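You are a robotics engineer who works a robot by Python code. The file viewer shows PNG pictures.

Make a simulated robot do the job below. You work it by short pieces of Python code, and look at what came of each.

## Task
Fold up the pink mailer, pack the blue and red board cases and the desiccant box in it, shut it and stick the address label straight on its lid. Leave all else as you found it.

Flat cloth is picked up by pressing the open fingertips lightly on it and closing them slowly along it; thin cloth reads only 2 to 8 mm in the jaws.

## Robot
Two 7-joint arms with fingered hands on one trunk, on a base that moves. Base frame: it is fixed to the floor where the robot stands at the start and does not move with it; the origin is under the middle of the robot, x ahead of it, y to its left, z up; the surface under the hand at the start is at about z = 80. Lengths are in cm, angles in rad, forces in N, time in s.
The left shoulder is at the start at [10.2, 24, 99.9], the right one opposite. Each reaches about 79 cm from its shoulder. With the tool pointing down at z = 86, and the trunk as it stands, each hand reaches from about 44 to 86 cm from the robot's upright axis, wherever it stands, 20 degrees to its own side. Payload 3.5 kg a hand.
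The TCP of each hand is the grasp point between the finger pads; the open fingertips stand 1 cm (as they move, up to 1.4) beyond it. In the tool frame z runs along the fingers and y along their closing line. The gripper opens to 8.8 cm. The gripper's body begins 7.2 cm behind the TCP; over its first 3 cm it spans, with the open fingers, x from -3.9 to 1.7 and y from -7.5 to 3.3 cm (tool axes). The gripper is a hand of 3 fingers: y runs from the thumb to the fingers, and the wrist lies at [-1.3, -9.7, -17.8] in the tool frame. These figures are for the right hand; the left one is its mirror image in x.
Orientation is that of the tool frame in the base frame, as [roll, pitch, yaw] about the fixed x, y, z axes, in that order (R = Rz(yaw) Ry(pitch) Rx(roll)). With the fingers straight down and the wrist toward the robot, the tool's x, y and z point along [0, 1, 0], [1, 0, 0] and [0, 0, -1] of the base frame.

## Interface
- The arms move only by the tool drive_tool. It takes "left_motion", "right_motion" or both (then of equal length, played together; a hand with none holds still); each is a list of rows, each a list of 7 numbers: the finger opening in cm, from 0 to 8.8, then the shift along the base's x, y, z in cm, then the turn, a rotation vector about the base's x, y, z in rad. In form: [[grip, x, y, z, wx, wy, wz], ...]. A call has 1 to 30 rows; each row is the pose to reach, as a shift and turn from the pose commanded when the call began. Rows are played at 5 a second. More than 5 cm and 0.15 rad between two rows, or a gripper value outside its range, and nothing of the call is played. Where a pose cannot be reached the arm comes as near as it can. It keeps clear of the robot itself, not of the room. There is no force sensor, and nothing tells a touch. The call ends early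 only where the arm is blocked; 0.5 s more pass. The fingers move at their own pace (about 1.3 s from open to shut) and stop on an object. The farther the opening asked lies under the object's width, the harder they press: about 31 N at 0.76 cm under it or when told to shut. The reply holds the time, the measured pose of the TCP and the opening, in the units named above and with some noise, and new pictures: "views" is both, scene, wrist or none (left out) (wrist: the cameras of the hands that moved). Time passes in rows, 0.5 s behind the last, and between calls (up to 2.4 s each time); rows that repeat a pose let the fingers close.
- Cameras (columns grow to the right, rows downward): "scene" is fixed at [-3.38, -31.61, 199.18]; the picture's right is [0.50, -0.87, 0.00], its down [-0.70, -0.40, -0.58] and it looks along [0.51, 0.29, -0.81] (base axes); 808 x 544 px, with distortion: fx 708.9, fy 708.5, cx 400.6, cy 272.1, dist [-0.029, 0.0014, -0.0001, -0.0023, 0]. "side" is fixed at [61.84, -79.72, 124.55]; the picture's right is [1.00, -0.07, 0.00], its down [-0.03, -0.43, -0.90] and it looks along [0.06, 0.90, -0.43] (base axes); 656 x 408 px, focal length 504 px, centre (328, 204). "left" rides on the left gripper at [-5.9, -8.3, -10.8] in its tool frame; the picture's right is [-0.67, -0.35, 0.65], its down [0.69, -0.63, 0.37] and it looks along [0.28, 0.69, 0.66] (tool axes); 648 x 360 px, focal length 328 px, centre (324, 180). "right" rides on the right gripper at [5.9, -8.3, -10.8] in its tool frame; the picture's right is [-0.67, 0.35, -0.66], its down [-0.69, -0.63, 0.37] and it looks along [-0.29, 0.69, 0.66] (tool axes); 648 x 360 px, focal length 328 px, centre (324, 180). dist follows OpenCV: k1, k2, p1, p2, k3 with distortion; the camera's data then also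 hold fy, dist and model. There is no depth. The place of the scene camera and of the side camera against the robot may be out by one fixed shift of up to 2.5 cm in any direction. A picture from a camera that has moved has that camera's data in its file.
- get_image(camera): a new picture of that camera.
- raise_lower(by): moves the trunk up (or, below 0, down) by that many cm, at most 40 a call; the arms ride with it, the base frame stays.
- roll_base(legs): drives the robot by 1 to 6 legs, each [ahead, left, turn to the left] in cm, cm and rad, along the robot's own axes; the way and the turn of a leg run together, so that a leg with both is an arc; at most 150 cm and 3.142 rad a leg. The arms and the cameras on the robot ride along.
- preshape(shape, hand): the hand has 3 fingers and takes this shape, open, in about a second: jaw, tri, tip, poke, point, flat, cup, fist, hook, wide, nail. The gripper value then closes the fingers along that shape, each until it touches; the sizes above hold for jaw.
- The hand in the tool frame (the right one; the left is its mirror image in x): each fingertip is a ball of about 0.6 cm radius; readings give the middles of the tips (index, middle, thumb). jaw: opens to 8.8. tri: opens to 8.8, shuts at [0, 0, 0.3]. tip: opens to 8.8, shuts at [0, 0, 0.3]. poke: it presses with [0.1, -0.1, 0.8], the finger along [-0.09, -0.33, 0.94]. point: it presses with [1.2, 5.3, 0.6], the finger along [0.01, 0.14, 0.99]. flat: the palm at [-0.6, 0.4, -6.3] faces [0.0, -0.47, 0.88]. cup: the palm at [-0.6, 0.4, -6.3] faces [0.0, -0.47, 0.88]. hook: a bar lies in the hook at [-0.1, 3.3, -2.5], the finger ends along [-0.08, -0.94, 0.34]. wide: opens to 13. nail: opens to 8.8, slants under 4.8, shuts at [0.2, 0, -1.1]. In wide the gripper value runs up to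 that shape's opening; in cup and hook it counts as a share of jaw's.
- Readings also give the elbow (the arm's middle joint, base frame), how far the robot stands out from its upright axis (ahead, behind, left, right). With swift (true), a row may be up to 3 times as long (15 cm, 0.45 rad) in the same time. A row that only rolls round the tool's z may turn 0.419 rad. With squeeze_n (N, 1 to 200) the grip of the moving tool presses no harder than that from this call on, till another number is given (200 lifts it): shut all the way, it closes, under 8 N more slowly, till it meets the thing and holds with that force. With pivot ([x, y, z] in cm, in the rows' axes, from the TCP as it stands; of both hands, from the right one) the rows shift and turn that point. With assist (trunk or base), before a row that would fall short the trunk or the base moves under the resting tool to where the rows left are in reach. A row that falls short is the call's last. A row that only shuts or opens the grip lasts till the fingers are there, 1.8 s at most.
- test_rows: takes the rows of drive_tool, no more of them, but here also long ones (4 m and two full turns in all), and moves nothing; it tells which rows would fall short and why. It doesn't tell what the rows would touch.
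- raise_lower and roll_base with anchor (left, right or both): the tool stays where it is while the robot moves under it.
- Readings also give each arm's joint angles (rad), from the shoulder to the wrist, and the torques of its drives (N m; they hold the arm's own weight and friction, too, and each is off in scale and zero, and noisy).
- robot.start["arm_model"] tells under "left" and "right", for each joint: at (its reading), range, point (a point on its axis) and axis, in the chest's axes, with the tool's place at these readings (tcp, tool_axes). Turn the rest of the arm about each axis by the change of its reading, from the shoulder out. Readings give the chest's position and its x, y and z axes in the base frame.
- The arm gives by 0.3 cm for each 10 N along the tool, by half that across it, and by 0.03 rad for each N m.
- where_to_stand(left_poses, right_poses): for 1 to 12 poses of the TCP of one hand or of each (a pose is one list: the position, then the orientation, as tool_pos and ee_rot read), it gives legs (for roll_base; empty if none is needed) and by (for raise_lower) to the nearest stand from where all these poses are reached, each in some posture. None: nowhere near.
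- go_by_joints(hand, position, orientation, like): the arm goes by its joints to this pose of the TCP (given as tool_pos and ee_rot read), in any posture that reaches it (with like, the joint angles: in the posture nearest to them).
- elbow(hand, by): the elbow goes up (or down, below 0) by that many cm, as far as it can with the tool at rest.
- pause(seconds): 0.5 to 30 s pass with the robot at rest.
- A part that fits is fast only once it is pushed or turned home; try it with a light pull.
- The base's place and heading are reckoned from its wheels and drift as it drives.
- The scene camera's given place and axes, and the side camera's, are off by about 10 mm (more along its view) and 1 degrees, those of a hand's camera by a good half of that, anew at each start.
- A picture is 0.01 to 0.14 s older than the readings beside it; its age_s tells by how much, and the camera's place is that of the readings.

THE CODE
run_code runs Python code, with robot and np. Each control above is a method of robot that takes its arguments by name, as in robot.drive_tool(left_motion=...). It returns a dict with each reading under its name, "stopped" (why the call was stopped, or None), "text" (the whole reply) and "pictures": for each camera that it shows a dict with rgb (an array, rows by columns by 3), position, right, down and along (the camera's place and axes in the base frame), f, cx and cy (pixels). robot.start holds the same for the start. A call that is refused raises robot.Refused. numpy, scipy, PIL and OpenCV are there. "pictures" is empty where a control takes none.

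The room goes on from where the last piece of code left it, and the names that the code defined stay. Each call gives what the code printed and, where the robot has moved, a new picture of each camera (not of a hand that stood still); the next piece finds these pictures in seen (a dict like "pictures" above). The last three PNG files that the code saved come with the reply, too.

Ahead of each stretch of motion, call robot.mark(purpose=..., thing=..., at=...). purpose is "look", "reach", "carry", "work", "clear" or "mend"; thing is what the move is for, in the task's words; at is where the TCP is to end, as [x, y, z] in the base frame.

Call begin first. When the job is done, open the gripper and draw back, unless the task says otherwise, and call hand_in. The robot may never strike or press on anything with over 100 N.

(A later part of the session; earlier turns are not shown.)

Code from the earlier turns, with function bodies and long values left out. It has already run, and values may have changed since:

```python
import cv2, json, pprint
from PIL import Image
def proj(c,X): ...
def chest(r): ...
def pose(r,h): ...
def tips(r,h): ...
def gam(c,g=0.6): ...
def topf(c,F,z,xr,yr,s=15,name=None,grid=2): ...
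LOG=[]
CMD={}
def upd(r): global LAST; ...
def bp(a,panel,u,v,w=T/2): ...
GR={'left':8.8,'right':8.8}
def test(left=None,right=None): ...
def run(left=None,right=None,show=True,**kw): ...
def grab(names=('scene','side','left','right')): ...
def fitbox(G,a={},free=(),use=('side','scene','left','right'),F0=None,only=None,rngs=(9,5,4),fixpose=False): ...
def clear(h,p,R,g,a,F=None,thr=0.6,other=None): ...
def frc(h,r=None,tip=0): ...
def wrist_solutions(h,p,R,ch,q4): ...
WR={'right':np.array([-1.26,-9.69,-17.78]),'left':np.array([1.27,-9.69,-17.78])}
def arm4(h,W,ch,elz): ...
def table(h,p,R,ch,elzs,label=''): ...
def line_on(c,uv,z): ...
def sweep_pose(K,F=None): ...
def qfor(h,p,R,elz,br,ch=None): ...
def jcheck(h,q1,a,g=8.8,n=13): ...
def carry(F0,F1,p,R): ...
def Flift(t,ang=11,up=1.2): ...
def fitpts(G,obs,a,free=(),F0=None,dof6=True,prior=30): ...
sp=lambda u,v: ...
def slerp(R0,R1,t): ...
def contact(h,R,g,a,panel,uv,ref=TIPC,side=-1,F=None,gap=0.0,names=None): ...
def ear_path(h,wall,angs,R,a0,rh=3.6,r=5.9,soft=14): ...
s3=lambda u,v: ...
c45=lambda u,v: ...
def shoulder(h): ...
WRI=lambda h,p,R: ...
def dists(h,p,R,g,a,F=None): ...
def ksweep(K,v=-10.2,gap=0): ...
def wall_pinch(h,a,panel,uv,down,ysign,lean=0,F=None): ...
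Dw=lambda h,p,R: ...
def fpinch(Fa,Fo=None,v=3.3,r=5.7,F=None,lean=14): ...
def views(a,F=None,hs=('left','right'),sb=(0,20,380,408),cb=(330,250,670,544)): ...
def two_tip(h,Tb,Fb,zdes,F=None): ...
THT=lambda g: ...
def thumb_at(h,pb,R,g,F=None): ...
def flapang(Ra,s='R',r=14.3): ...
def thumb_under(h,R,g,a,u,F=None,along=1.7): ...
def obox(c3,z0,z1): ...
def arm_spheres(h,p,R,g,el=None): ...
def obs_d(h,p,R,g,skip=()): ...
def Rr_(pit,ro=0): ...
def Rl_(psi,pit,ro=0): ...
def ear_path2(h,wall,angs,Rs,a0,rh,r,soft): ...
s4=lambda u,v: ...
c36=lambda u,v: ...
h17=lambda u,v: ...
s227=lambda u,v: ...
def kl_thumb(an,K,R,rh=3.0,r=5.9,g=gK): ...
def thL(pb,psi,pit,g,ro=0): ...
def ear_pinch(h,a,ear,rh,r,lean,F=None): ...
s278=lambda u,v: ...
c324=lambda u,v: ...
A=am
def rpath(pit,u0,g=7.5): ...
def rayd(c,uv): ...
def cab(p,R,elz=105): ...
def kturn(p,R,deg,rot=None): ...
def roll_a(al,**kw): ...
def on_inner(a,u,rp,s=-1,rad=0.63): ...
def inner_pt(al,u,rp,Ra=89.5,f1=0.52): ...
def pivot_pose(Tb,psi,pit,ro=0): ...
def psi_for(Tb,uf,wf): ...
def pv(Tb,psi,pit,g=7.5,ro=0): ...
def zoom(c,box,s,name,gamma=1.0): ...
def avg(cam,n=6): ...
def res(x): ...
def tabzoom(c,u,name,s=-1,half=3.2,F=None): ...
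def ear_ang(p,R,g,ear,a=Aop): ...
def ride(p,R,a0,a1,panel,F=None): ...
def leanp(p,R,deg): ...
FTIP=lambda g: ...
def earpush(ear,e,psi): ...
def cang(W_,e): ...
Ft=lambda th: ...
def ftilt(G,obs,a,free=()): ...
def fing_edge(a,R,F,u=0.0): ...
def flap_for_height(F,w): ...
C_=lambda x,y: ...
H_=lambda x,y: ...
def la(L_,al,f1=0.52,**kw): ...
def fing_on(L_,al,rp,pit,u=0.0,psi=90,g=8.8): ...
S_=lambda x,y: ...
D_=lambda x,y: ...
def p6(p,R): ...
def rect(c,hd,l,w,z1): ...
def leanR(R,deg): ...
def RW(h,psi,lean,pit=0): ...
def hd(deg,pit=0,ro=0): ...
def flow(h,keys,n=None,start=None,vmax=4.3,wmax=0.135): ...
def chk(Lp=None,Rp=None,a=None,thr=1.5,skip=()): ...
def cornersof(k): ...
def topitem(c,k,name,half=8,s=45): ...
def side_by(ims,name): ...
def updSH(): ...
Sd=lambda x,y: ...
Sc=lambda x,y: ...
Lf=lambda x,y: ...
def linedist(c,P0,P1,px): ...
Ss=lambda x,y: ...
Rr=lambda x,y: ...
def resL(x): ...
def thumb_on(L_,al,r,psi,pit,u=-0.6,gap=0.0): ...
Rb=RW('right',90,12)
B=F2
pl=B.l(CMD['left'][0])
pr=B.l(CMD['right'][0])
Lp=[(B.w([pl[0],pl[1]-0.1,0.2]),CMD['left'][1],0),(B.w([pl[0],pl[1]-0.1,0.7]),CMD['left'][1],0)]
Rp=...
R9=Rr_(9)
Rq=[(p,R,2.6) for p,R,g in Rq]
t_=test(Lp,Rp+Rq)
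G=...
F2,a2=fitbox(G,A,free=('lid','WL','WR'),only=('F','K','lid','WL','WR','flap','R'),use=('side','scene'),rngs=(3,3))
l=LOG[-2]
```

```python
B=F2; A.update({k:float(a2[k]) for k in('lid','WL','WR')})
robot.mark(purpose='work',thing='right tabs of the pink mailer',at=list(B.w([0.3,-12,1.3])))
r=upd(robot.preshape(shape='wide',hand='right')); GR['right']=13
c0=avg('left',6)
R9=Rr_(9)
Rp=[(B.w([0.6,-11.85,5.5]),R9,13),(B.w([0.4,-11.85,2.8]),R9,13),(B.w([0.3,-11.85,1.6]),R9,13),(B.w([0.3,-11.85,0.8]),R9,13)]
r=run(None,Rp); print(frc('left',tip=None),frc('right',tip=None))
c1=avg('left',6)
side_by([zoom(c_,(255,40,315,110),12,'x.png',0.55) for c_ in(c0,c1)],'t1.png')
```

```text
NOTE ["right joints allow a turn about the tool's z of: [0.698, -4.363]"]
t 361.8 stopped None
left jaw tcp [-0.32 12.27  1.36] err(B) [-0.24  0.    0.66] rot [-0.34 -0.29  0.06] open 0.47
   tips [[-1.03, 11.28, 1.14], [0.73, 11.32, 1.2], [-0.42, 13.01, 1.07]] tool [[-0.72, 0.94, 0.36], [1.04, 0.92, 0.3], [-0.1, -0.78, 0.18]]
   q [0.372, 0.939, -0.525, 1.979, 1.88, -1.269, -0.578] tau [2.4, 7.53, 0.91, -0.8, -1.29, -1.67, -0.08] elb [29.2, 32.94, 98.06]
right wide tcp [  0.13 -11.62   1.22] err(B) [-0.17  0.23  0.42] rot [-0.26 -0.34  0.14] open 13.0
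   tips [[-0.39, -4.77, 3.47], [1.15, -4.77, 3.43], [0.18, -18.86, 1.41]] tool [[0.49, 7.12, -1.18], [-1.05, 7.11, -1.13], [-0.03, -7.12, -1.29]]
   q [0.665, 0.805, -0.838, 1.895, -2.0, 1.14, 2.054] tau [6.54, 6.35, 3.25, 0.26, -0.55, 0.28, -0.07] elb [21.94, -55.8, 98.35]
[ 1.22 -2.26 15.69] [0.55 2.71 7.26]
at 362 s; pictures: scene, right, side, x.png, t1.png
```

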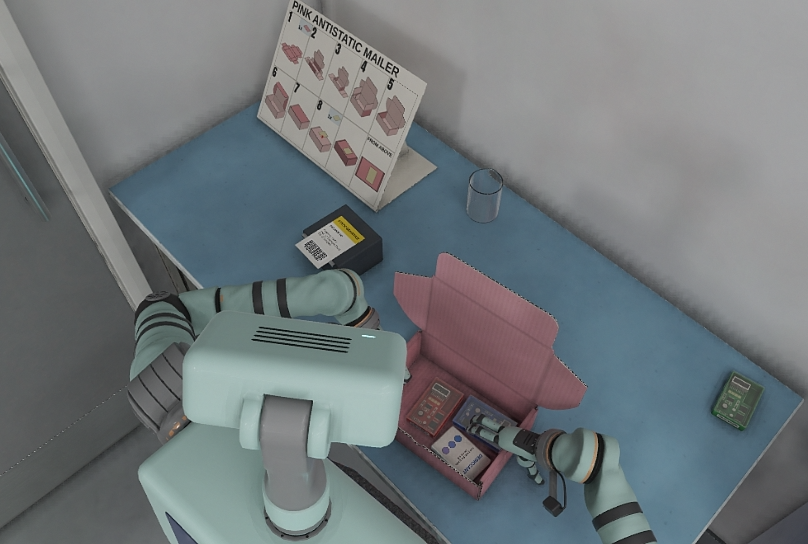

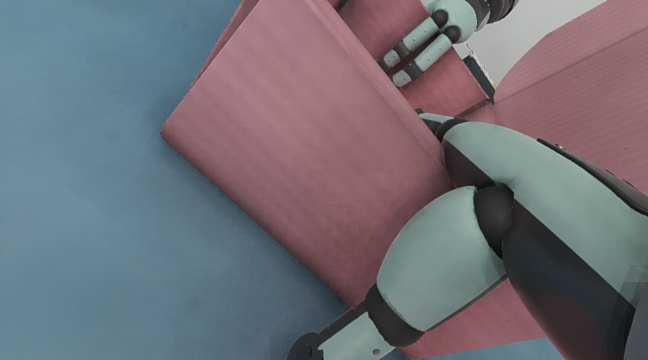

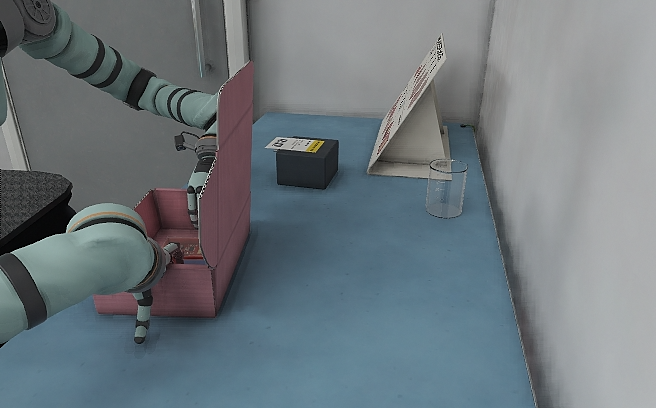

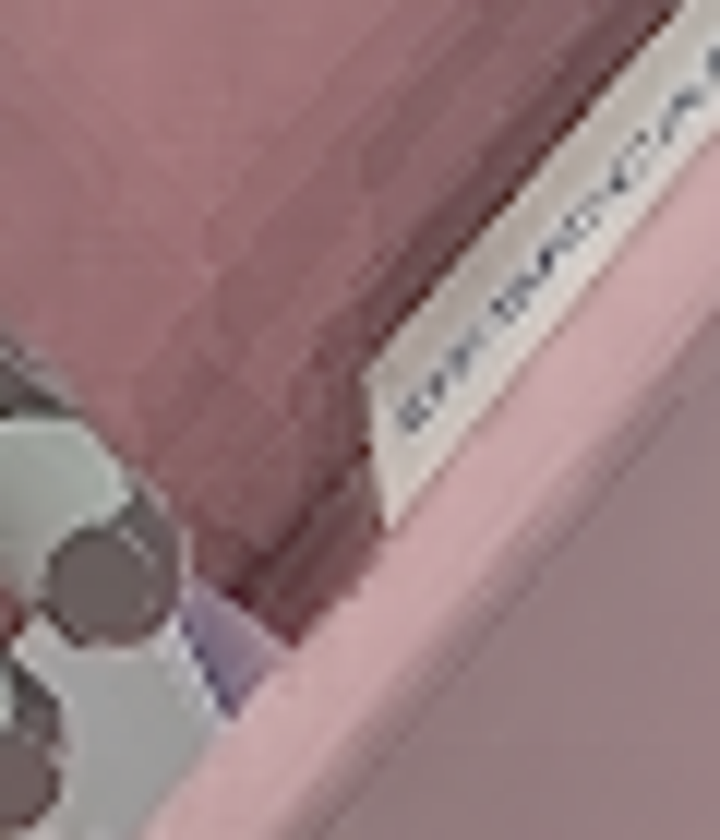

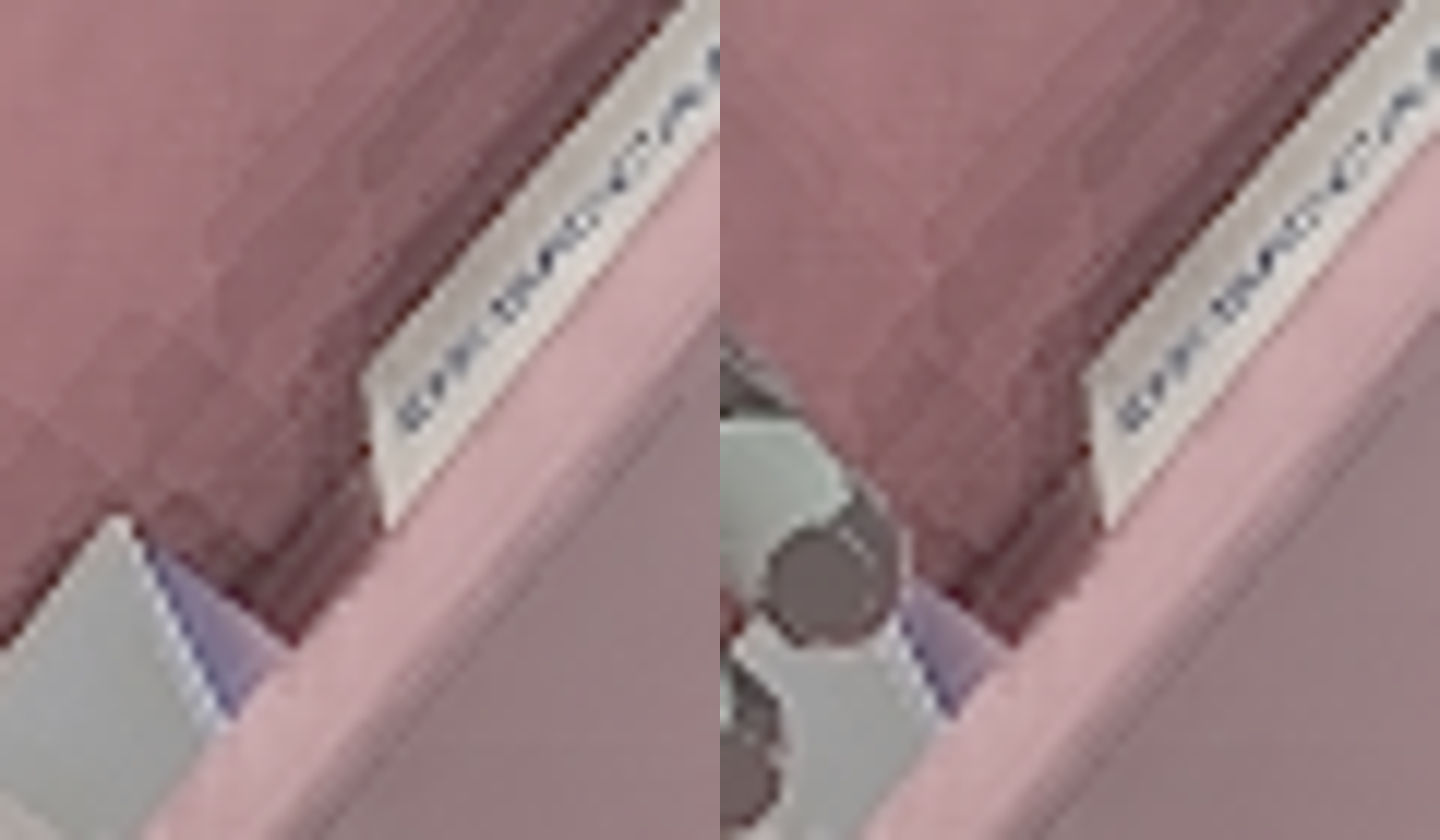

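```python
Rp=[(B.w([0.3,-11.9,0.1]),R9,13),(B.w([0.3,-11.95,-0.7]),R9,13),(B.w([0.3,-11.95,-0.7]),R9,13)]
r=run(None,Rp); print(frc('left',tip=None),frc('right',tip=None))
c2=avg('left',8)
side_by([zoom(c_,(255,0,335,110),9,'x.png',0.55) for c_ in(c1,c2)],'t1.png')
```

```text
NOTE ["right joints allow a turn about the tool's z of: [0.698, -4.363]"]
t 362.4 stopped None
left jaw tcp [-0.35 12.28  1.37] err(B) [-0.27  0.02  0.67] rot [-0.34 -0.29  0.06] open 0.46
   tips [[-1.07, 11.3, 1.15], [0.69, 11.33, 1.21], [-0.35, 12.96, 1.09]] tool [[-0.72, 0.94, 0.36], [1.04, 0.92, 0.3], [0.0, -0.71, 0.18]]
   q [0.377, 0.934, -0.529, 1.97, 1.88, -1.271, -0.578] tau [1.25, 8.24, 0.44, -0.75, -1.16, -2.19, -0.06] elb [29.56, 32.8, 97.96]
right wide tcp [  0.29 -11.7    0.87] err(B) [-0.01  0.25  1.57] rot [-0.43 -0.52  0.14] open 13.0
   tips [[-0.24, -4.84, 3.09], [1.31, -4.84, 3.06], [0.34, -18.94, 1.09]] tool [[0.49, 7.12, -1.18], [-1.05, 7.11, -1.13], [-0.03, -7.12, -1.29]]
   q [0.663, 0.799, -0.845, 1.881, -2.004, 1.134, 2.046] tau [-4.12, 10.56, -6.6, -6.29, -3.13, 1.82, -0.53] elb [21.91, -55.85, 98.37]
[ 4.11 -4.8  15.16] [ 1.3   5.23 38.6 ]
at 362 s; pictures: scene, right, side, x.png, t1.png
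```

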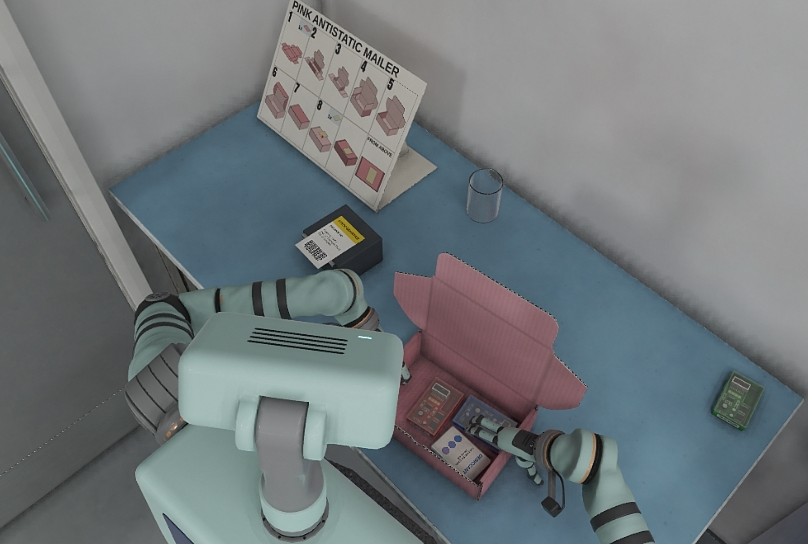

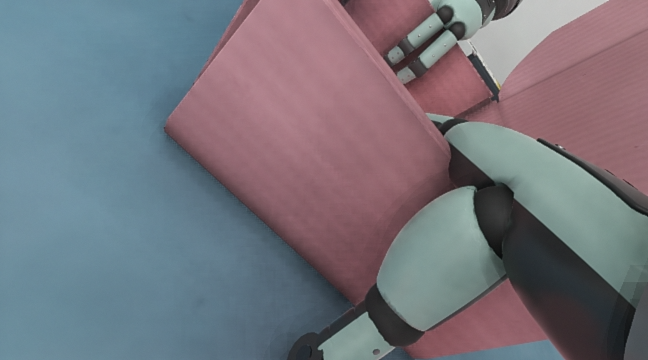

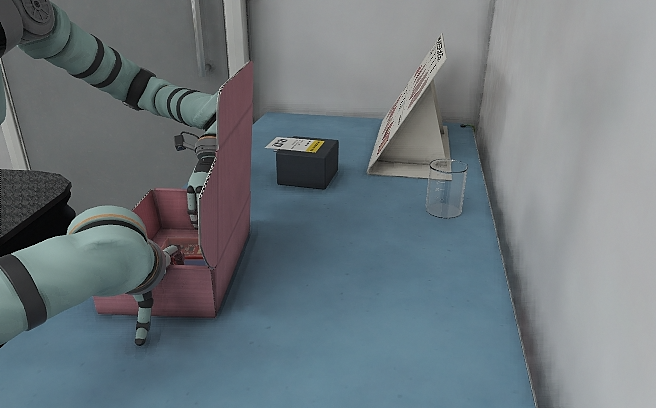

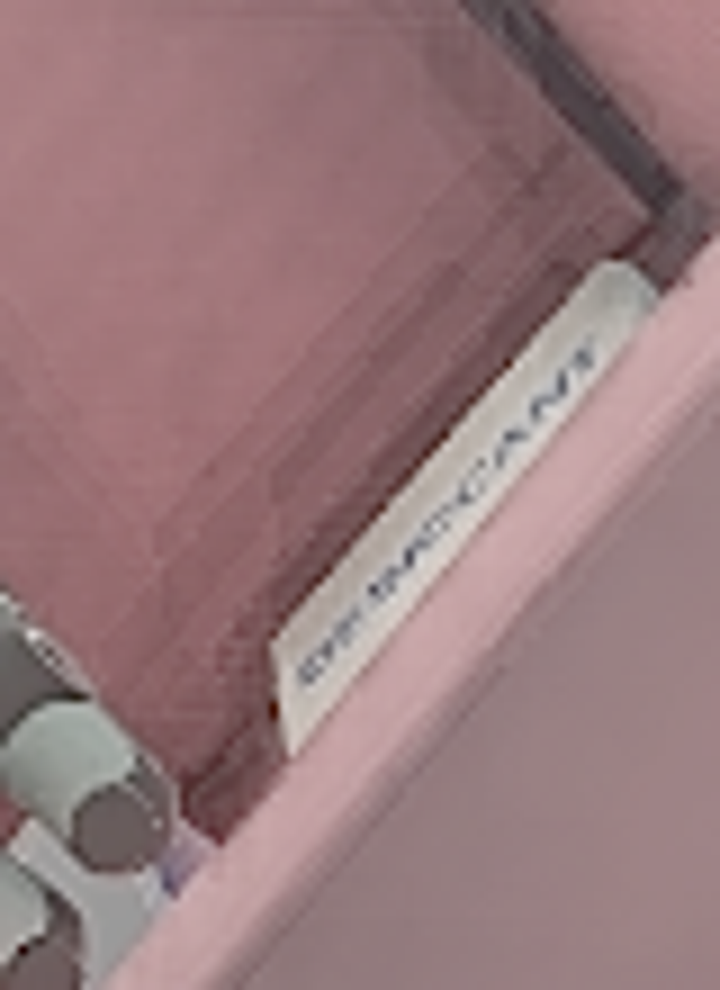

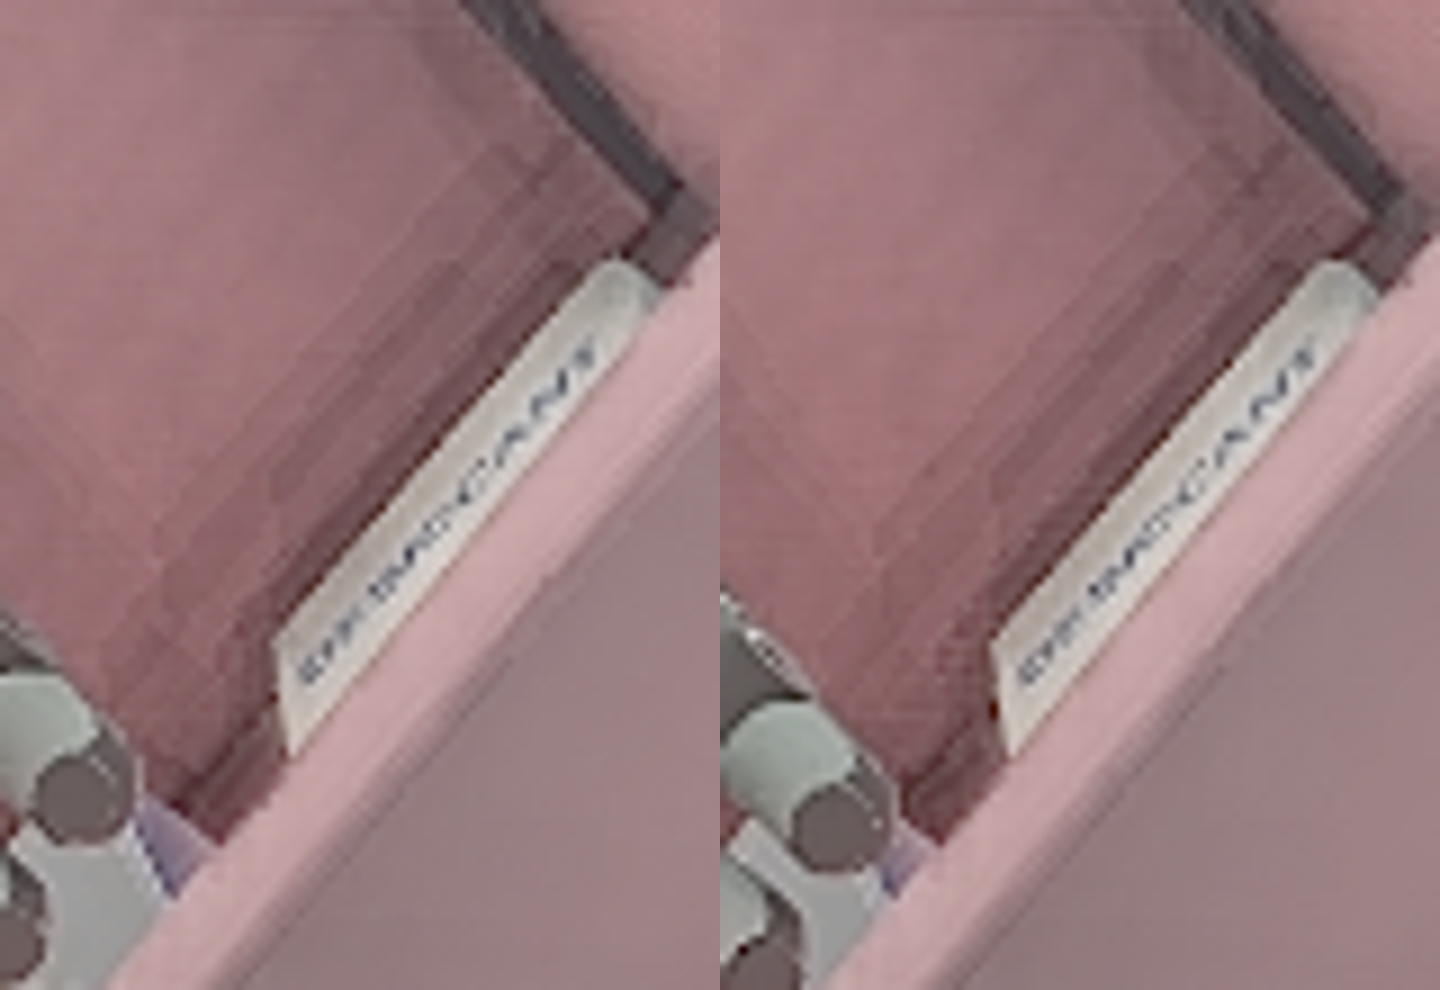

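```python
def vstack(ims,name):
    im=Image.new('RGB',(max(i.width for i in ims),sum(i.height for i in ims))); y=0
    for i in ims: im.paste(i,(0,y)); y+=i.height
    im.save(name); return im
ims=[zoom(c_,(155,65,205,125),11,'x.png',0.55) for c_ in(c0,c1,c2)]; side_by(ims,'t1.png')
def shift_est(ca,cb,box):
    a=cv2.cvtColor(ca['rgb'],cv2.COLOR_RGB2GRAY).astype(np.float32); b=cv2.cvtColor(cb['rgb'],cv2.COLOR_RGB2GRAY).astype(np.float32)
    x0,y0,x1,y1=box; Wm=np.eye(2,3,dtype=np.float32); Wm[:,2]=[x0,y0]
    cc,Wm=cv2.findTransformECC(a[y0:y1,x0:x1],b,Wm,cv2.MOTION_TRANSLATION,(3,100,1e-6),None,1); return (Wm[:,2]-[x0,y0]).round(2),round(cc,3)
for nm,bx in(('top back corner',(165,92,182,110)),('front bottom corner',(318,16,335,32)),('desiccant',(292,45,312,72))):
    try: print(nm,shift_est(c0,c1,bx),shift_est(c0,c2,bx))
    except Exception as e: print(nm,e)
X=B.w([7.7,-11.55,8.15]); print(proj(c2,X),proj(c2,X-[0,0,0.1])-proj(c2,X))
```

```text
top back corner (array([ 0.12, -0.02]), 0.92) (array([0.11, 0.05]), 0.824)
front bottom corner (array([0.02, 0.06]), 0.99) (array([-0.17,  0.07]), 0.979)
desiccant (array([0.02, 0.05]), 0.995) (array([-0.07,  0.16]), 0.981)
[167.65  98.51] [1.  0.6]
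at 362 s; pictures: x.png, t1.png
```

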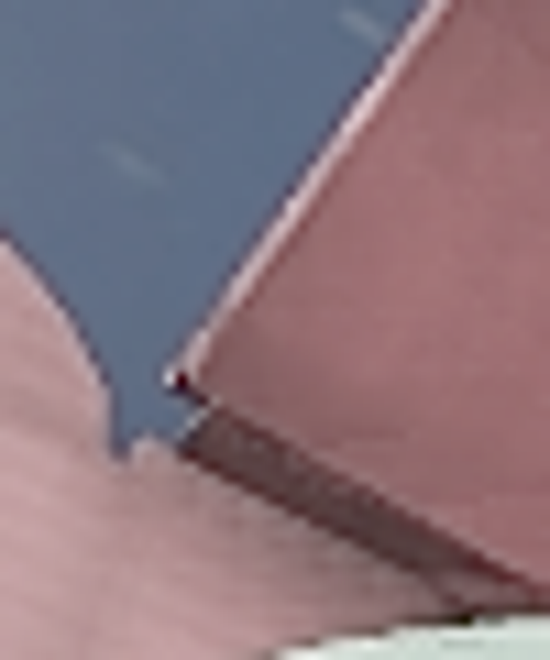

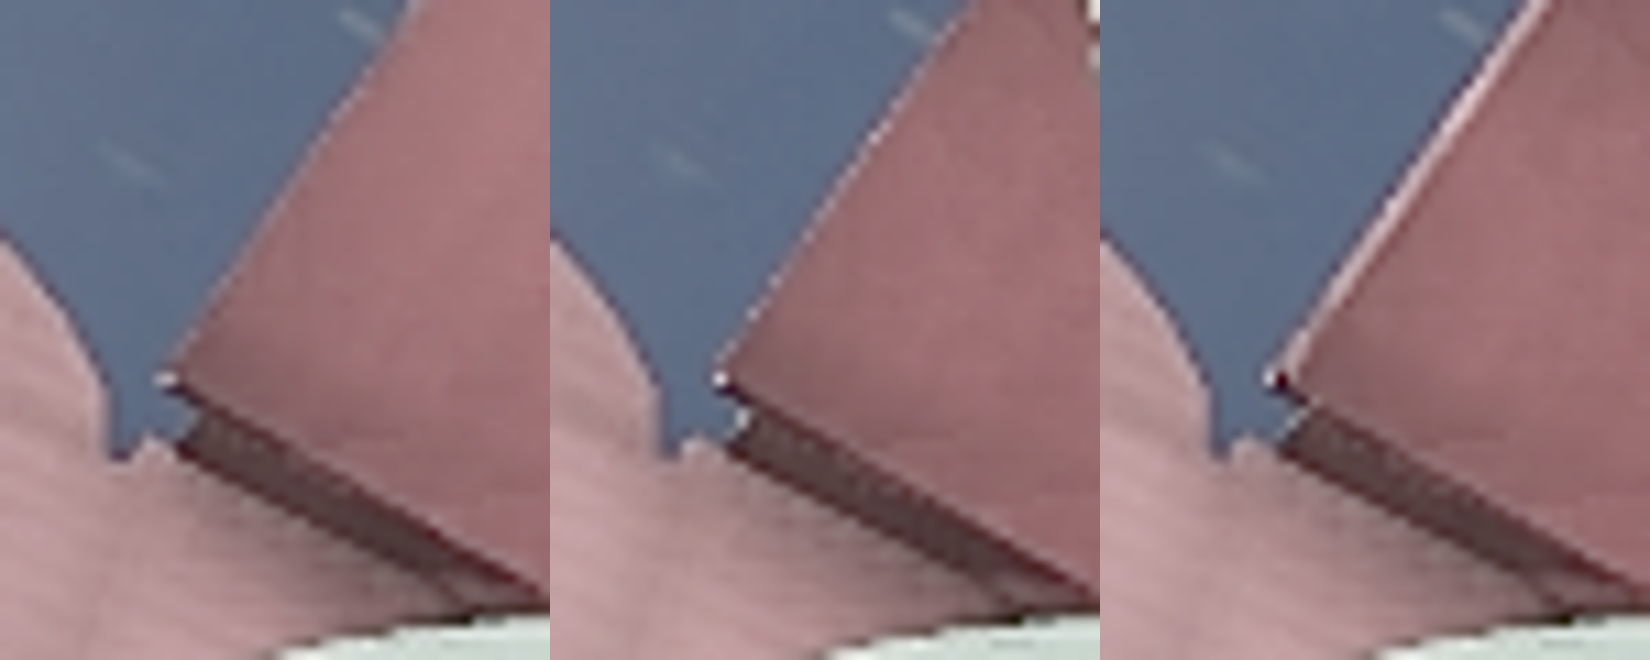

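```python
A.update({'R1':97,'R2':83,'L1':97,'L2':83})
sP,dP=11.0,4.6
def st(th,wl,wr,fl=0,K=None): 
    K=A['K'] if K is None else K; return {**A,'K':K,'lid':th+90-K,'WL':wl,'WR':wr,'flap':fl}
def wingp(h,a,psi,lean,g=0,back=0,F=None):
    F=F or B; s=1 if h=='left' else -1; R=RW(h,psi,lean)
    P_=F.w(bp(a,'WL' if s>0 else 'WR',15.7+sP,s*(11.3+dP))); return (P_-R@np.array([0,0,0.3+back]),R,g)
th0=A['K']+A['lid']-90; print(th0)
def paths(psi0=158,lean0=8):
    a0=st(th0,A['WL'],A['WR']); out={}
    for h,s in(('left',1),('right',-1)):
        p0=B.l(CMD[h][0]); pre=wingp(h,a0,psi0,lean0,3.6,back=5.0)
        keys=[(B.w([p0[0],s*12.1,10.5]),None,3.6),(B.w([0.5,s*15,17]),RW(h,105,4,6),3.6),(B.w([3.0,s*17.5,23.5]),RW(h,130,8,2),3.6),(pre[0]+[0,0,1.0],pre[1],3.6),pre]
        out[h]=keys
    n=max(len(flow(h,out[h])) for h in out)
    return [[(p,R,3.6) for p,R,g in flow(h,out[h],n=n)] for h in('left','right')]
Lp,Rp=paths()
def foldpath(h,psi0=158,lean0=8,n=9):
    w0=A['WL' if h=='left' else 'WR']; out=[]; As=[]
    for t in np.linspace(0,1,n+1)[1:]:
        th=th0+(-8-th0)*min(1,t*2); a=st(th,A['WL']+(98-A['WL'])*t,A['WR']+(98-A['WR'])*t)
        out.append(wingp(h,a,psi0+(92-psi0)*t,lean0+(11-lean0)*t)); As.append(a)
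    return out,As
a0=st(th0,A['WL'],A['WR'])
gl,gr=wingp('left',a0,158,8,3.6),wingp('right',a0,158,8,3.6)
fl,As=foldpath('left'); fr,_=foldpath('right')
chk(Lp+[gl]+fl,Rp+[gr]+fr,[A]*(len(Lp)+1)+As,thr=1.3); t_=test(Lp+[gl]+fl,Rp+[gr]+fr)
```

```text
-4.268529926174409
0 L [-0.1 12.2  3.4] Dw36 ['L2:mitip 1.30']  R [  0.3 -12.    2.1] Dw38 ['table:thtip 0.89', 'R:palm 0.77', 'R1:palm 0.62', 'R2:palm 0.62']
1 L [-0.1 12.1  7.6] Dw34 []  R [  0.3 -12.    6.5] Dw36 []
2 L [-0.1 12.2 11.3] Dw33 []  R [  0.3 -12.1  10.4] Dw35 []
3 L [ 0.1 13.6 14.5] Dw33 []  R [  0.4 -13.2  13.8] Dw35 []
4 L [ 0.5 15.1 17.2] Dw34 []  R [  0.5 -14.9  16.7] Dw35 []
5 L [ 1.1 16.  19.6] Dw36 []  R [  0.8 -15.9  19.1] Dw36 []
6 L [ 1.8 16.9 21.7] Dw37 []  R [  1.6 -16.9  21.4] Dw38 []
7 L [ 2.6 17.4 23.2] Dw38 []  R [  2.5 -17.5  23. ] Dw40 []
8 L [ 3.7 17.4 23.9] Dw40 []  R [  3.6 -17.4  23.8] Dw41 []
9 L [ 5.4 16.9 24.4] Dw42 []  R [  5.5 -16.9  24.4] Dw44 []
10 L [ 7.  16.2 24.8] Dw44 []  R [  7.5 -16.3  24.7] Dw47 []
11 L [ 7.9 15.8 25. ] Dw46 []  R [  8.6 -15.9  24.9] Dw49 []
12 L [ 8.  15.8 24. ] Dw46 []  R [  8.7 -15.9  23.9] Dw49 []
13 L [ 8.7 15.8 19. ] Dw46 ['WL:th1 1.22']  R [  9.4 -15.9  19. ] Dw49 ['WR:th1 1.13']
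14 L [ 8.1 15.6 19.1] Dw45 ['WL:mitip -0.17']  R [  8.7 -15.8  19. ] Dw48 ['WR:mitip -0.31']
15 L [ 7.6 15.2 19.2] Dw44 ['WL:mitip -0.12']  R [  8.1 -15.5  19.1] Dw46 ['WR:mitip -0.25']
16 L [ 7.1 14.8 19.3] Dw42 ['WL:mitip -0.08']  R [  7.5 -15.1  19.2] Dw45 ['WR:mitip -0.19']
17 L [ 6.7 14.2 19.4] Dw41 ['WL:ixtip -0.05']  R [  7.  -14.5  19.3] Dw43 ['WR:mitip -0.13']
18 L [ 6.4 13.6 19.4] Dw40 ['WL:ixtip -0.07']  R [  6.6 -13.9  19.4] Dw42 ['WR:mitip -0.07']
19 L [ 6.1 12.9 19.5] Dw38 ['WL:ixtip -0.08']  R [  6.2 -13.1  19.5] Dw40 ['WR:ixtip -0.06']
20 L [ 5.9 12.2 19.5] Dw37 ['WL:ixtip -0.10']  R [  5.9 -12.3  19.5] Dw39 ['WR:ixtip -0.08']
21 L [ 5.8 11.4 19.5] Dw36 ['WL:ixtip -0.11']  R [  5.8 -11.5  19.5] Dw38 ['WR:ixtip -0.10']
22 L [ 5.8 10.7 19.5] Dw34 ['WL:ixtip -0.13']  R [  5.8 -10.7  19.5] Dw36 ['WR:ixtip -0.13']
left hand would fall short: row 11, 12, 13 (row 11: joint 5 at its end (1 is at the shoulder); short by 1.4 cm and 0.105 rad; another posture of the arm reaches the last pose; with assist the robot looks for a place from which the rows are in reach)
left fingertips at the last pose, as now bent (base frame): [[50.9, -3.4, 99.2], [52.5, -3.8, 99.6], [51.8, -1.9, 99.6]]
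right fingertips at the last pose, as now bent (base frame): [[49.0, -16.5, 100.8], [50.5, -16.6, 100.9], [48.2, -30.7, 101.1]]
at 362 s; pictures: scene, side
```

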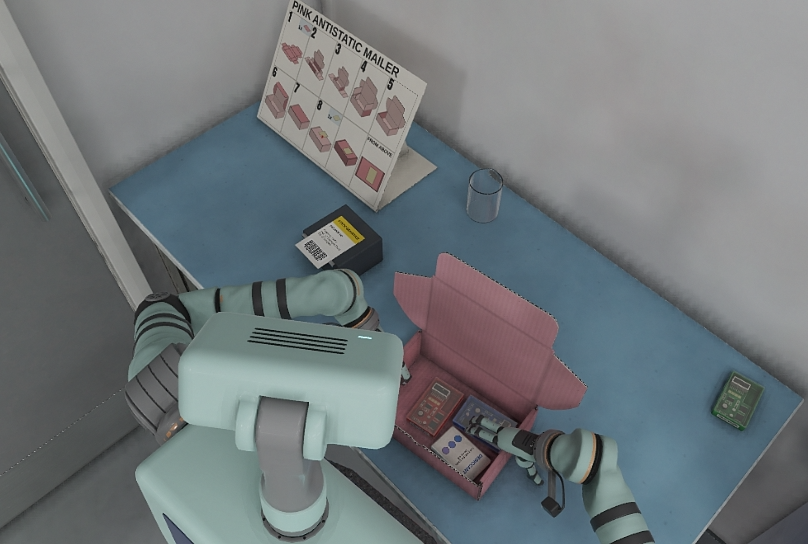

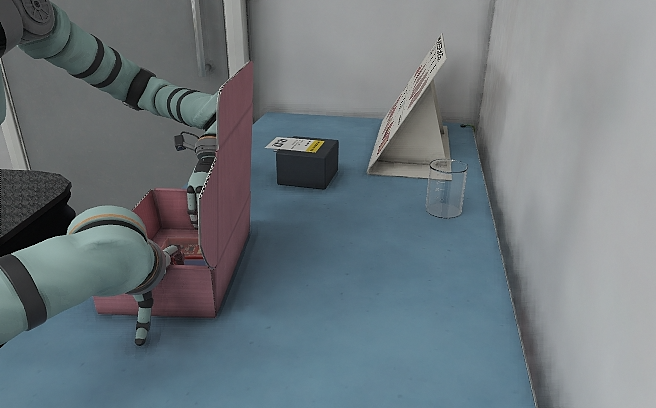

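```python
ch=chest(LAST)
def tab2(h,p,R,ch,elzs,label,br):
    s=label
    for elz in elzs:
        q4,el=arm4(h,p+R@WR[h],ch,elz)
        if q4 is None: s+=' | %d: -'%elz; continue
        s+=' | %d '%elz+''.join('[%.2f %.2f %.2f]'%tuple(q[4:]) for q in wrist_solutions(h,p,R,ch,q4) if br==0 or q[5]*br>0)
    print(s)
for psi in(135,145,155):
  for lean,pit in((0,0),(10,0),(20,0),(10,-12),(10,12)):
    R=RW('left',psi,lean,pit); p=gl[0]; tab2('left',p,R,ch,(100,108,116,124,132),'psi %d lean %d pit %d'%(psi,lean,pit),-1)
def shifted(ch,back):
    hd_=LAST['robot x, y, heading'][2]; return (ch[0]-back*np.array([np.cos(hd_),np.sin(hd_),0]),ch[1])
for th,lean in((-8,11),(20,35),(48,60)):
    a=st(th,98,98)
    for h,br in(('left',-1),('right',1)):
        p,R,_=wingp(h,a,92,lean); tab2(h,p,R,shifted(ch,14),(95,103,111,119),'%s th %d'%(h,th),br)
```

```text
psi 135 lean 0 pit 0 | 100  | 108 [2.85 -2.50 -0.46] | 116 [2.83 -2.00 -0.93] | 124 [3.00 -1.68 -1.30] | 132 [-2.88 -1.47 -1.75]
psi 135 lean 10 pit 0 | 100  | 108 [2.62 -2.29 -0.63] | 116 [2.63 -1.83 -0.99] | 124 [2.77 -1.50 -1.32] | 132 [3.09 -1.25 -1.73]
psi 135 lean 20 pit 0 | 100  | 108 [2.42 -2.10 -0.76] | 116 [2.43 -1.67 -1.04] | 124 [2.54 -1.33 -1.32] | 132 [2.82 -1.04 -1.70]
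psi 135 lean 10 pit -12 | 100  | 108 [2.45 -2.30 -0.52] | 116 [2.41 -1.83 -0.84] | 124 [2.48 -1.46 -1.11] | 132 [2.70 -1.13 -1.45]
psi 135 lean 10 pit 12 | 100  | 108 [2.82 -2.32 -0.71] | 116 [2.88 -1.89 -1.12] | 124 [3.08 -1.61 -1.49] | 132 [-2.75 -1.46 -1.95]
psi 145 lean 0 pit 0 | 100  | 108 [3.05 -2.77 -0.37] | 116 [2.91 -2.15 -0.98] | 124 [3.04 -1.81 -1.37] | 132 [-2.85 -1.59 -1.85]
psi 145 lean 10 pit 0 | 100  | 108 [2.75 -2.50 -0.61] | 116 [2.69 -1.98 -1.05] | 124 [2.80 -1.63 -1.39] | 132 [3.10 -1.36 -1.80]
psi 145 lean 20 pit 0 | 100  | 108 [2.52 -2.29 -0.77] | 116 [2.49 -1.82 -1.10] | 124 [2.58 -1.46 -1.39] | 132 [2.82 -1.16 -1.75]
psi 145 lean 10 pit -12 | 100  | 108 [2.55 -2.44 -0.57] | 116 [2.46 -1.93 -0.94] | 124 [2.52 -1.55 -1.22] | 132 [2.72 -1.21 -1.56]
psi 145 lean 10 pit 12 | 100  | 108 [2.99 -2.60 -0.61] | 116 [2.94 -2.08 -1.13] | 124 [3.11 -1.77 -1.52] | 132 [-2.73 -1.60 -2.00]
psi 155 lean 0 pit 0 | 100: - | 108  | 116 [2.98 -2.31 -1.01] | 124 [3.07 -1.94 -1.44] | 132 [-2.83 -1.68 -1.94]
psi 155 lean 10 pit 0 | 100  | 108 [2.94 -2.75 -0.53] | 116 [2.75 -2.13 -1.09] | 124 [2.83 -1.76 -1.45] | 132 [3.10 -1.46 -1.87]
psi 155 lean 20 pit 0 | 100  | 108 [2.64 -2.49 -0.75] | 116 [2.54 -1.97 -1.14] | 124 [2.60 -1.59 -1.44] | 132 [2.81 -1.27 -1.80]
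psi 155 lean 10 pit -12 | 100  | 108 [2.66 -2.60 -0.60] | 116 [2.51 -2.03 -1.03] | 124 [2.54 -1.64 -1.32] | 132 [2.72 -1.29 -1.67]
psi 155 lean 10 pit 12 | 100: - | 108  | 116 [3.02 -2.27 -1.12] | 124 [3.14 -1.92 -1.55] | 132 [-2.72 -1.71 -2.05]
left th -8 | 95: - | 103 [1.93 -2.12 -0.31] | 111 [2.14 -1.54 -0.53] | 119 [2.40 -1.16 -0.77]
right th -8 | 95: - | 103 [-2.96 2.19 1.29] | 111 [-1.98 1.53 1.75] | 119 [-1.38 1.14 1.79]
left th 20 | 95 [1.54 -1.77 -0.53] | 103 [1.55 -1.29 -0.51] | 111 [1.54 -0.93 -0.50] | 119 [1.51 -0.59 -0.48]
right th 20 | 95 [-2.84 1.77 1.54] | 103 [-2.43 1.30 1.99] | 111 [-2.20 0.95 2.27] | 119 [-2.06 0.61 2.53]
left th 48 | 95 [0.87 -0.90 -0.79] | 103 [0.56 -0.68 -0.34] | 111 [0.14 -0.61 0.26] | 119 [-0.26 -0.70 0.92]
right th 48 | 95 [-2.94 0.95 2.05] | 103 [-3.10 0.79 2.60] | 111 [2.92 0.75 -3.14] | 119 [2.62 0.82 -2.62]
at 362 s; pictures: none, as the robot has not moved
```

```python
a=st(45,97,97)
for psi in(92,104):
  for lean,pit in((35,0),(45,0),(55,0),(45,-10),(55,-10)):
    R=RW('right',psi,lean,pit); p=B.w(bp(a,'WR',15.7+sP,-11.3-dP))-R@[0,0,0.3]
    tab2('right',p,R,shifted(ch,14),(95,103,111,119),'psi %d lean %d pit %d'%(psi,lean,pit),1); print('     ',clear('right',p,R,0.3,a,thr=1.5))
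```

```text
psi 92 lean 35 pit 0 | 95 [-2.70 1.51 1.77] | 103 [-2.45 1.13 2.15] | 111 [-2.33 0.81 2.48] | 119 [-2.36 0.50 2.89]
      ['flap:palm 0.28', 'WR:ixtip 0.02']
psi 92 lean 45 pit 0 | 95 [-2.75 1.29 1.86] | 103 [-2.64 0.98 2.29] | 111 [-2.68 0.73 2.72] | 119 [-2.94 0.55 -2.99]
      ['WR:ixtip 0.02']
psi 92 lean 55 pit 0 | 95 [-2.85 1.07 1.96] | 103 [-2.90 0.85 2.46] | 111 [-3.10 0.72 2.98] | 119 [2.85 0.70 -2.72]
      ['WR:ixtip 0.02']
psi 92 lean 45 pit -10 | 95 [-3.04 1.51 1.93] | 103 [-2.90 1.26 2.36] | 111 [-2.86 1.05 2.75] | 119 [-2.92 0.87 -3.11]
      ['flap:palm 1.41', 'WR:ixtip 0.01']
psi 92 lean 55 pit -10 | 95 [3.11 1.31 2.07] | 103 [3.13 1.16 2.52] | 111 [3.08 1.06 2.93] | 119 [2.97 1.00 -2.92]
      ['WR:ixtip 0.01']
psi 104 lean 35 pit 0 | 95 [-2.73 1.72 1.46] | 103 [-2.37 1.28 1.84] | 111 [-2.15 0.93 2.10] | 119 [-2.00 0.58 2.35]
      ['flap:palm 0.23', 'WR:ixtip -0.12']
psi 104 lean 45 pit 0 | 95 [-2.74 1.49 1.56] | 103 [-2.52 1.13 1.96] | 111 [-2.43 0.83 2.30] | 119 [-2.51 0.55 2.75]
      ['flap:palm 1.37', 'WR:ixtip -0.12']
psi 104 lean 55 pit 0 | 95 [-2.81 1.27 1.66] | 103 [-2.73 0.99 2.10] | 111 [-2.80 0.77 2.54] | 119 [-3.05 0.62 3.10]
      ['WR:ixtip -0.12']
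psi 104 lean 45 pit -10 | 95 [-3.03 1.64 1.65] | 103 [-2.81 1.34 2.07] | 111 [-2.71 1.09 2.43] | 119 [-2.71 0.86 2.83]
      ['flap:flange 1.05', 'WR:ixtip -0.13']
psi 104 lean 55 pit -10 | 95 [-3.12 1.43 1.79] | 103 [-3.04 1.24 2.22] | 111 [-3.04 1.08 2.62] | 119 [-3.12 0.95 3.05]
      ['WR:ixtip -0.13']
at 362 s; pictures: none, as the robot has not moved
```

```python
PSI0,LEAN0=150,16
Lp0=[(CMD['left'][0],CMD['left'][1],3.6)]; Rp0=[(B.w([0.3,-11.9,0.7]),R9,13)]
Lp,Rp=paths(PSI0,LEAN0)
Rp=[(p,R,13 if i<1 else 3.6) for i,(p,R,g) in enumerate(Rp)]
gl,gr=wingp('left',a0,PSI0,LEAN0,3.6),wingp('right',a0,PSI0,LEAN0,3.6)
chk(Lp+[gl],Rp+[gr],thr=1.3); t_=test(Lp+[gl],Rp+[gr])
if t_['text'].startswith('every row'):
    robot.mark(purpose='clear',thing='side walls of the pink mailer',at=list(Lp[2][0]))
    r=run(Lp0,Rp0,show=False,squeeze_n=200)
    if r['left_opening']<3: r=run(Lp0,None,show=False)
    print(r['left_opening'],B.l(tips(r,'left')))
```

```text
0 L [-0.1 12.2  3.5] Dw36 ['L2:mitip 1.30']  R [  0.3 -12.    2.2] Dw38 ['table:thtip 0.43', 'R:palm 0.81', 'R1:palm 0.67', 'R2:palm 0.67']
1 L [-0.1 12.1  7.7] Dw34 []  R [  0.3 -12.    6.6] Dw36 []
2 L [-0.1 12.2 11.4] Dw33 []  R [  0.3 -12.1  10.5] Dw35 []
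3 L [ 0.2 13.7 14.7] Dw33 []  R [  0.4 -13.3  14. ] Dw35 []
4 L [ 0.6 15.2 17.4] Dw34 []  R [  0.5 -15.   16.9] Dw35 []
5 L [ 1.1 16.1 19.8] Dw36 []  R [  0.9 -16.1  19.4] Dw36 []
6 L [ 1.9 16.9 21.9] Dw37 []  R [  1.7 -17.   21.6] Dw38 []
7 L [ 2.7 17.4 23.3] Dw39 []  R [  2.7 -17.5  23.2] Dw40 []
8 L [ 4.1 17.3 24. ] Dw40 []  R [  4.  -17.2  23.9] Dw41 []
9 L [ 6.  16.4 24.6] Dw41 []  R [  6.3 -16.5  24.5] Dw44 []
10 L [ 7.2 15.8 24.8] Dw42 []  R [  7.9 -15.9  24.8] Dw45 []
11 L [ 7.2 15.8 23.8] Dw42 []  R [  8.  -15.9  23.8] Dw45 []
12 L [ 8.6 15.8 19. ] Dw43 ['WL:th1 0.87']  R [  9.3 -15.9  19. ] Dw46 ['WR:th1 0.72']
every row is in reach
left fingertips at the last pose, as now bent (base frame): [[54.2, 2.4, 98.6], [54.7, 0.8, 98.9], [55.8, 2.4, 99.2]]
right fingertips at the last pose, as now bent (base frame): [[45.9, -25.4, 98.6], [46.8, -24.2, 98.7], [57.0, -33.5, 102.2]]
NOTE ["left joints allow a turn about the tool's z of: [3.665, -2.443]", "right joints allow a turn about the tool's z of: [0.698, -4.363]"]
NOTE ["left joints allow a turn about the tool's z of: [3.665, -2.443]"]
3.51 [[-0.68  9.85  1.36]
 [ 0.72  9.85  1.25]
 [-0.2  14.66  0.59]]
at 364 s; pictures: scene, left, side
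```

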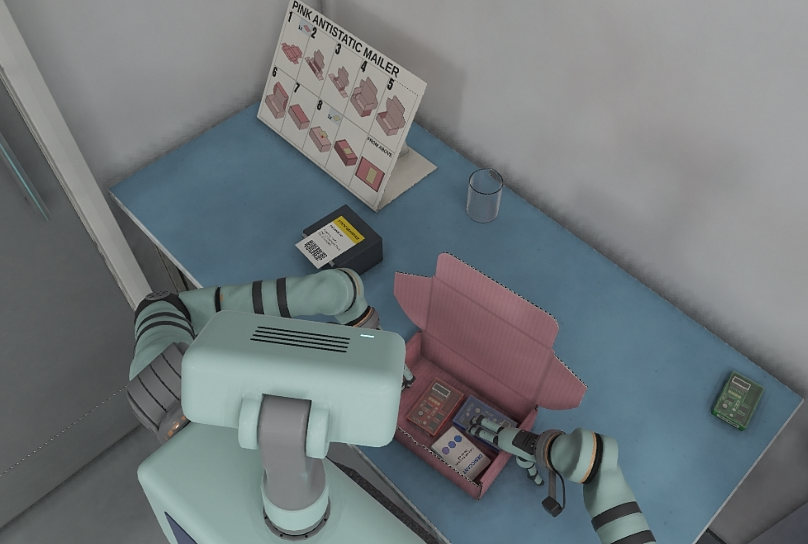

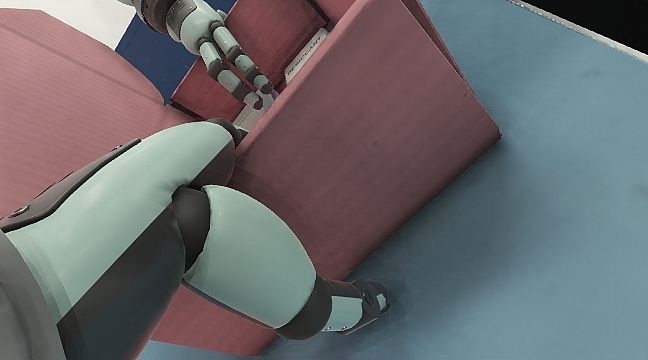

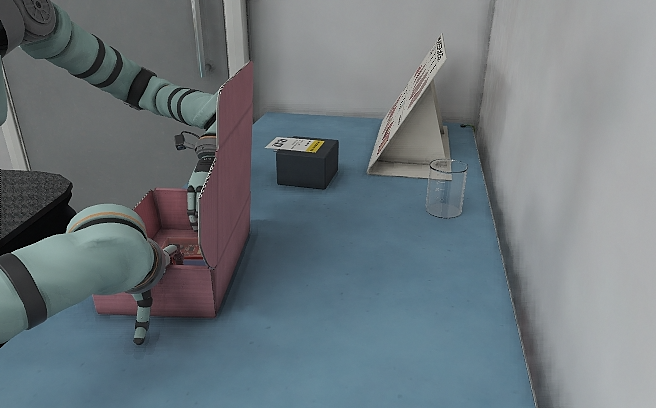

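```python
Lp,Rp=paths(PSI0,LEAN0)
Rp=[(p,R,13 if i<1 else 3.6) for i,(p,R,g) in enumerate(Rp)]
robot.mark(purpose='reach',thing='wings of the mailer lid',at=list(gl[0]))
r=run(Lp,Rp)
G=grab(); G['scene']=avg('scene',6); G['side']=avg('side',6)
F2,a2=fitbox(G,A,free=('lid','WL','WR'),only=('F','K','lid','WL','WR','flap','R'),use=('side','scene'),rngs=(3,3)); print(B.l(F2.o))
views(a2,F=F2,sb=(40,0,340,340),cb=(300,200,680,520))
```

```text
NOTE ["left joints allow a turn about the tool's z of: [2.967, -2.443]", "right joints allow a turn about the tool's z of: [1.92, -4.887]"]
t 366.7 stopped None
left jaw tcp [ 7.06 15.76 24.07] err(B) [-0.17 -0.04  0.24] rot [ 0.3   0.09 -0.1 ] open 3.54
   tips [[4.89, 14.98, 23.2], [5.6, 13.77, 23.28], [9.21, 16.98, 24.34]] tool [[-0.49, 2.41, 0.24], [0.91, 2.4, 0.35], [0.0, -2.46, 0.33]]
   q [1.218, 1.077, -0.696, 1.792, 2.766, -2.258, -0.77] tau [11.57, 6.02, 6.49, 0.66, 0.23, 0.24, 0.0] elb [42.52, 28.08, 114.66]
right wide tcp [  7.96 -15.72  23.81] err(B) [0.   0.17 0.03] rot [ 0.16 -0.16  0.19] open 3.47
   tips [[5.83, -14.98, 22.8], [6.49, -13.78, 23.1], [10.1, -16.91, 24.16]] tool [[0.52, 2.39, 0.38], [-0.88, 2.36, 0.28], [-0.04, -2.46, 0.26]]
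   q [1.517, 0.902, -1.042, 1.655, -1.778, 1.974, 0.904] tau [12.41, 4.06, 6.63, -0.45, 0.17, -0.02, 0.03] elb [33.94, -53.72, 118.56]
n 54 rms 0.30 shift [-0.2   0.01 -0.12] {'lid': 1.2, 'WL': 11.3, 'WR': 2.2}
[-0.2  -0.01  0.  ]
at 367 s; pictures: scene, right, left, side, s.png, c.png, h.png
```

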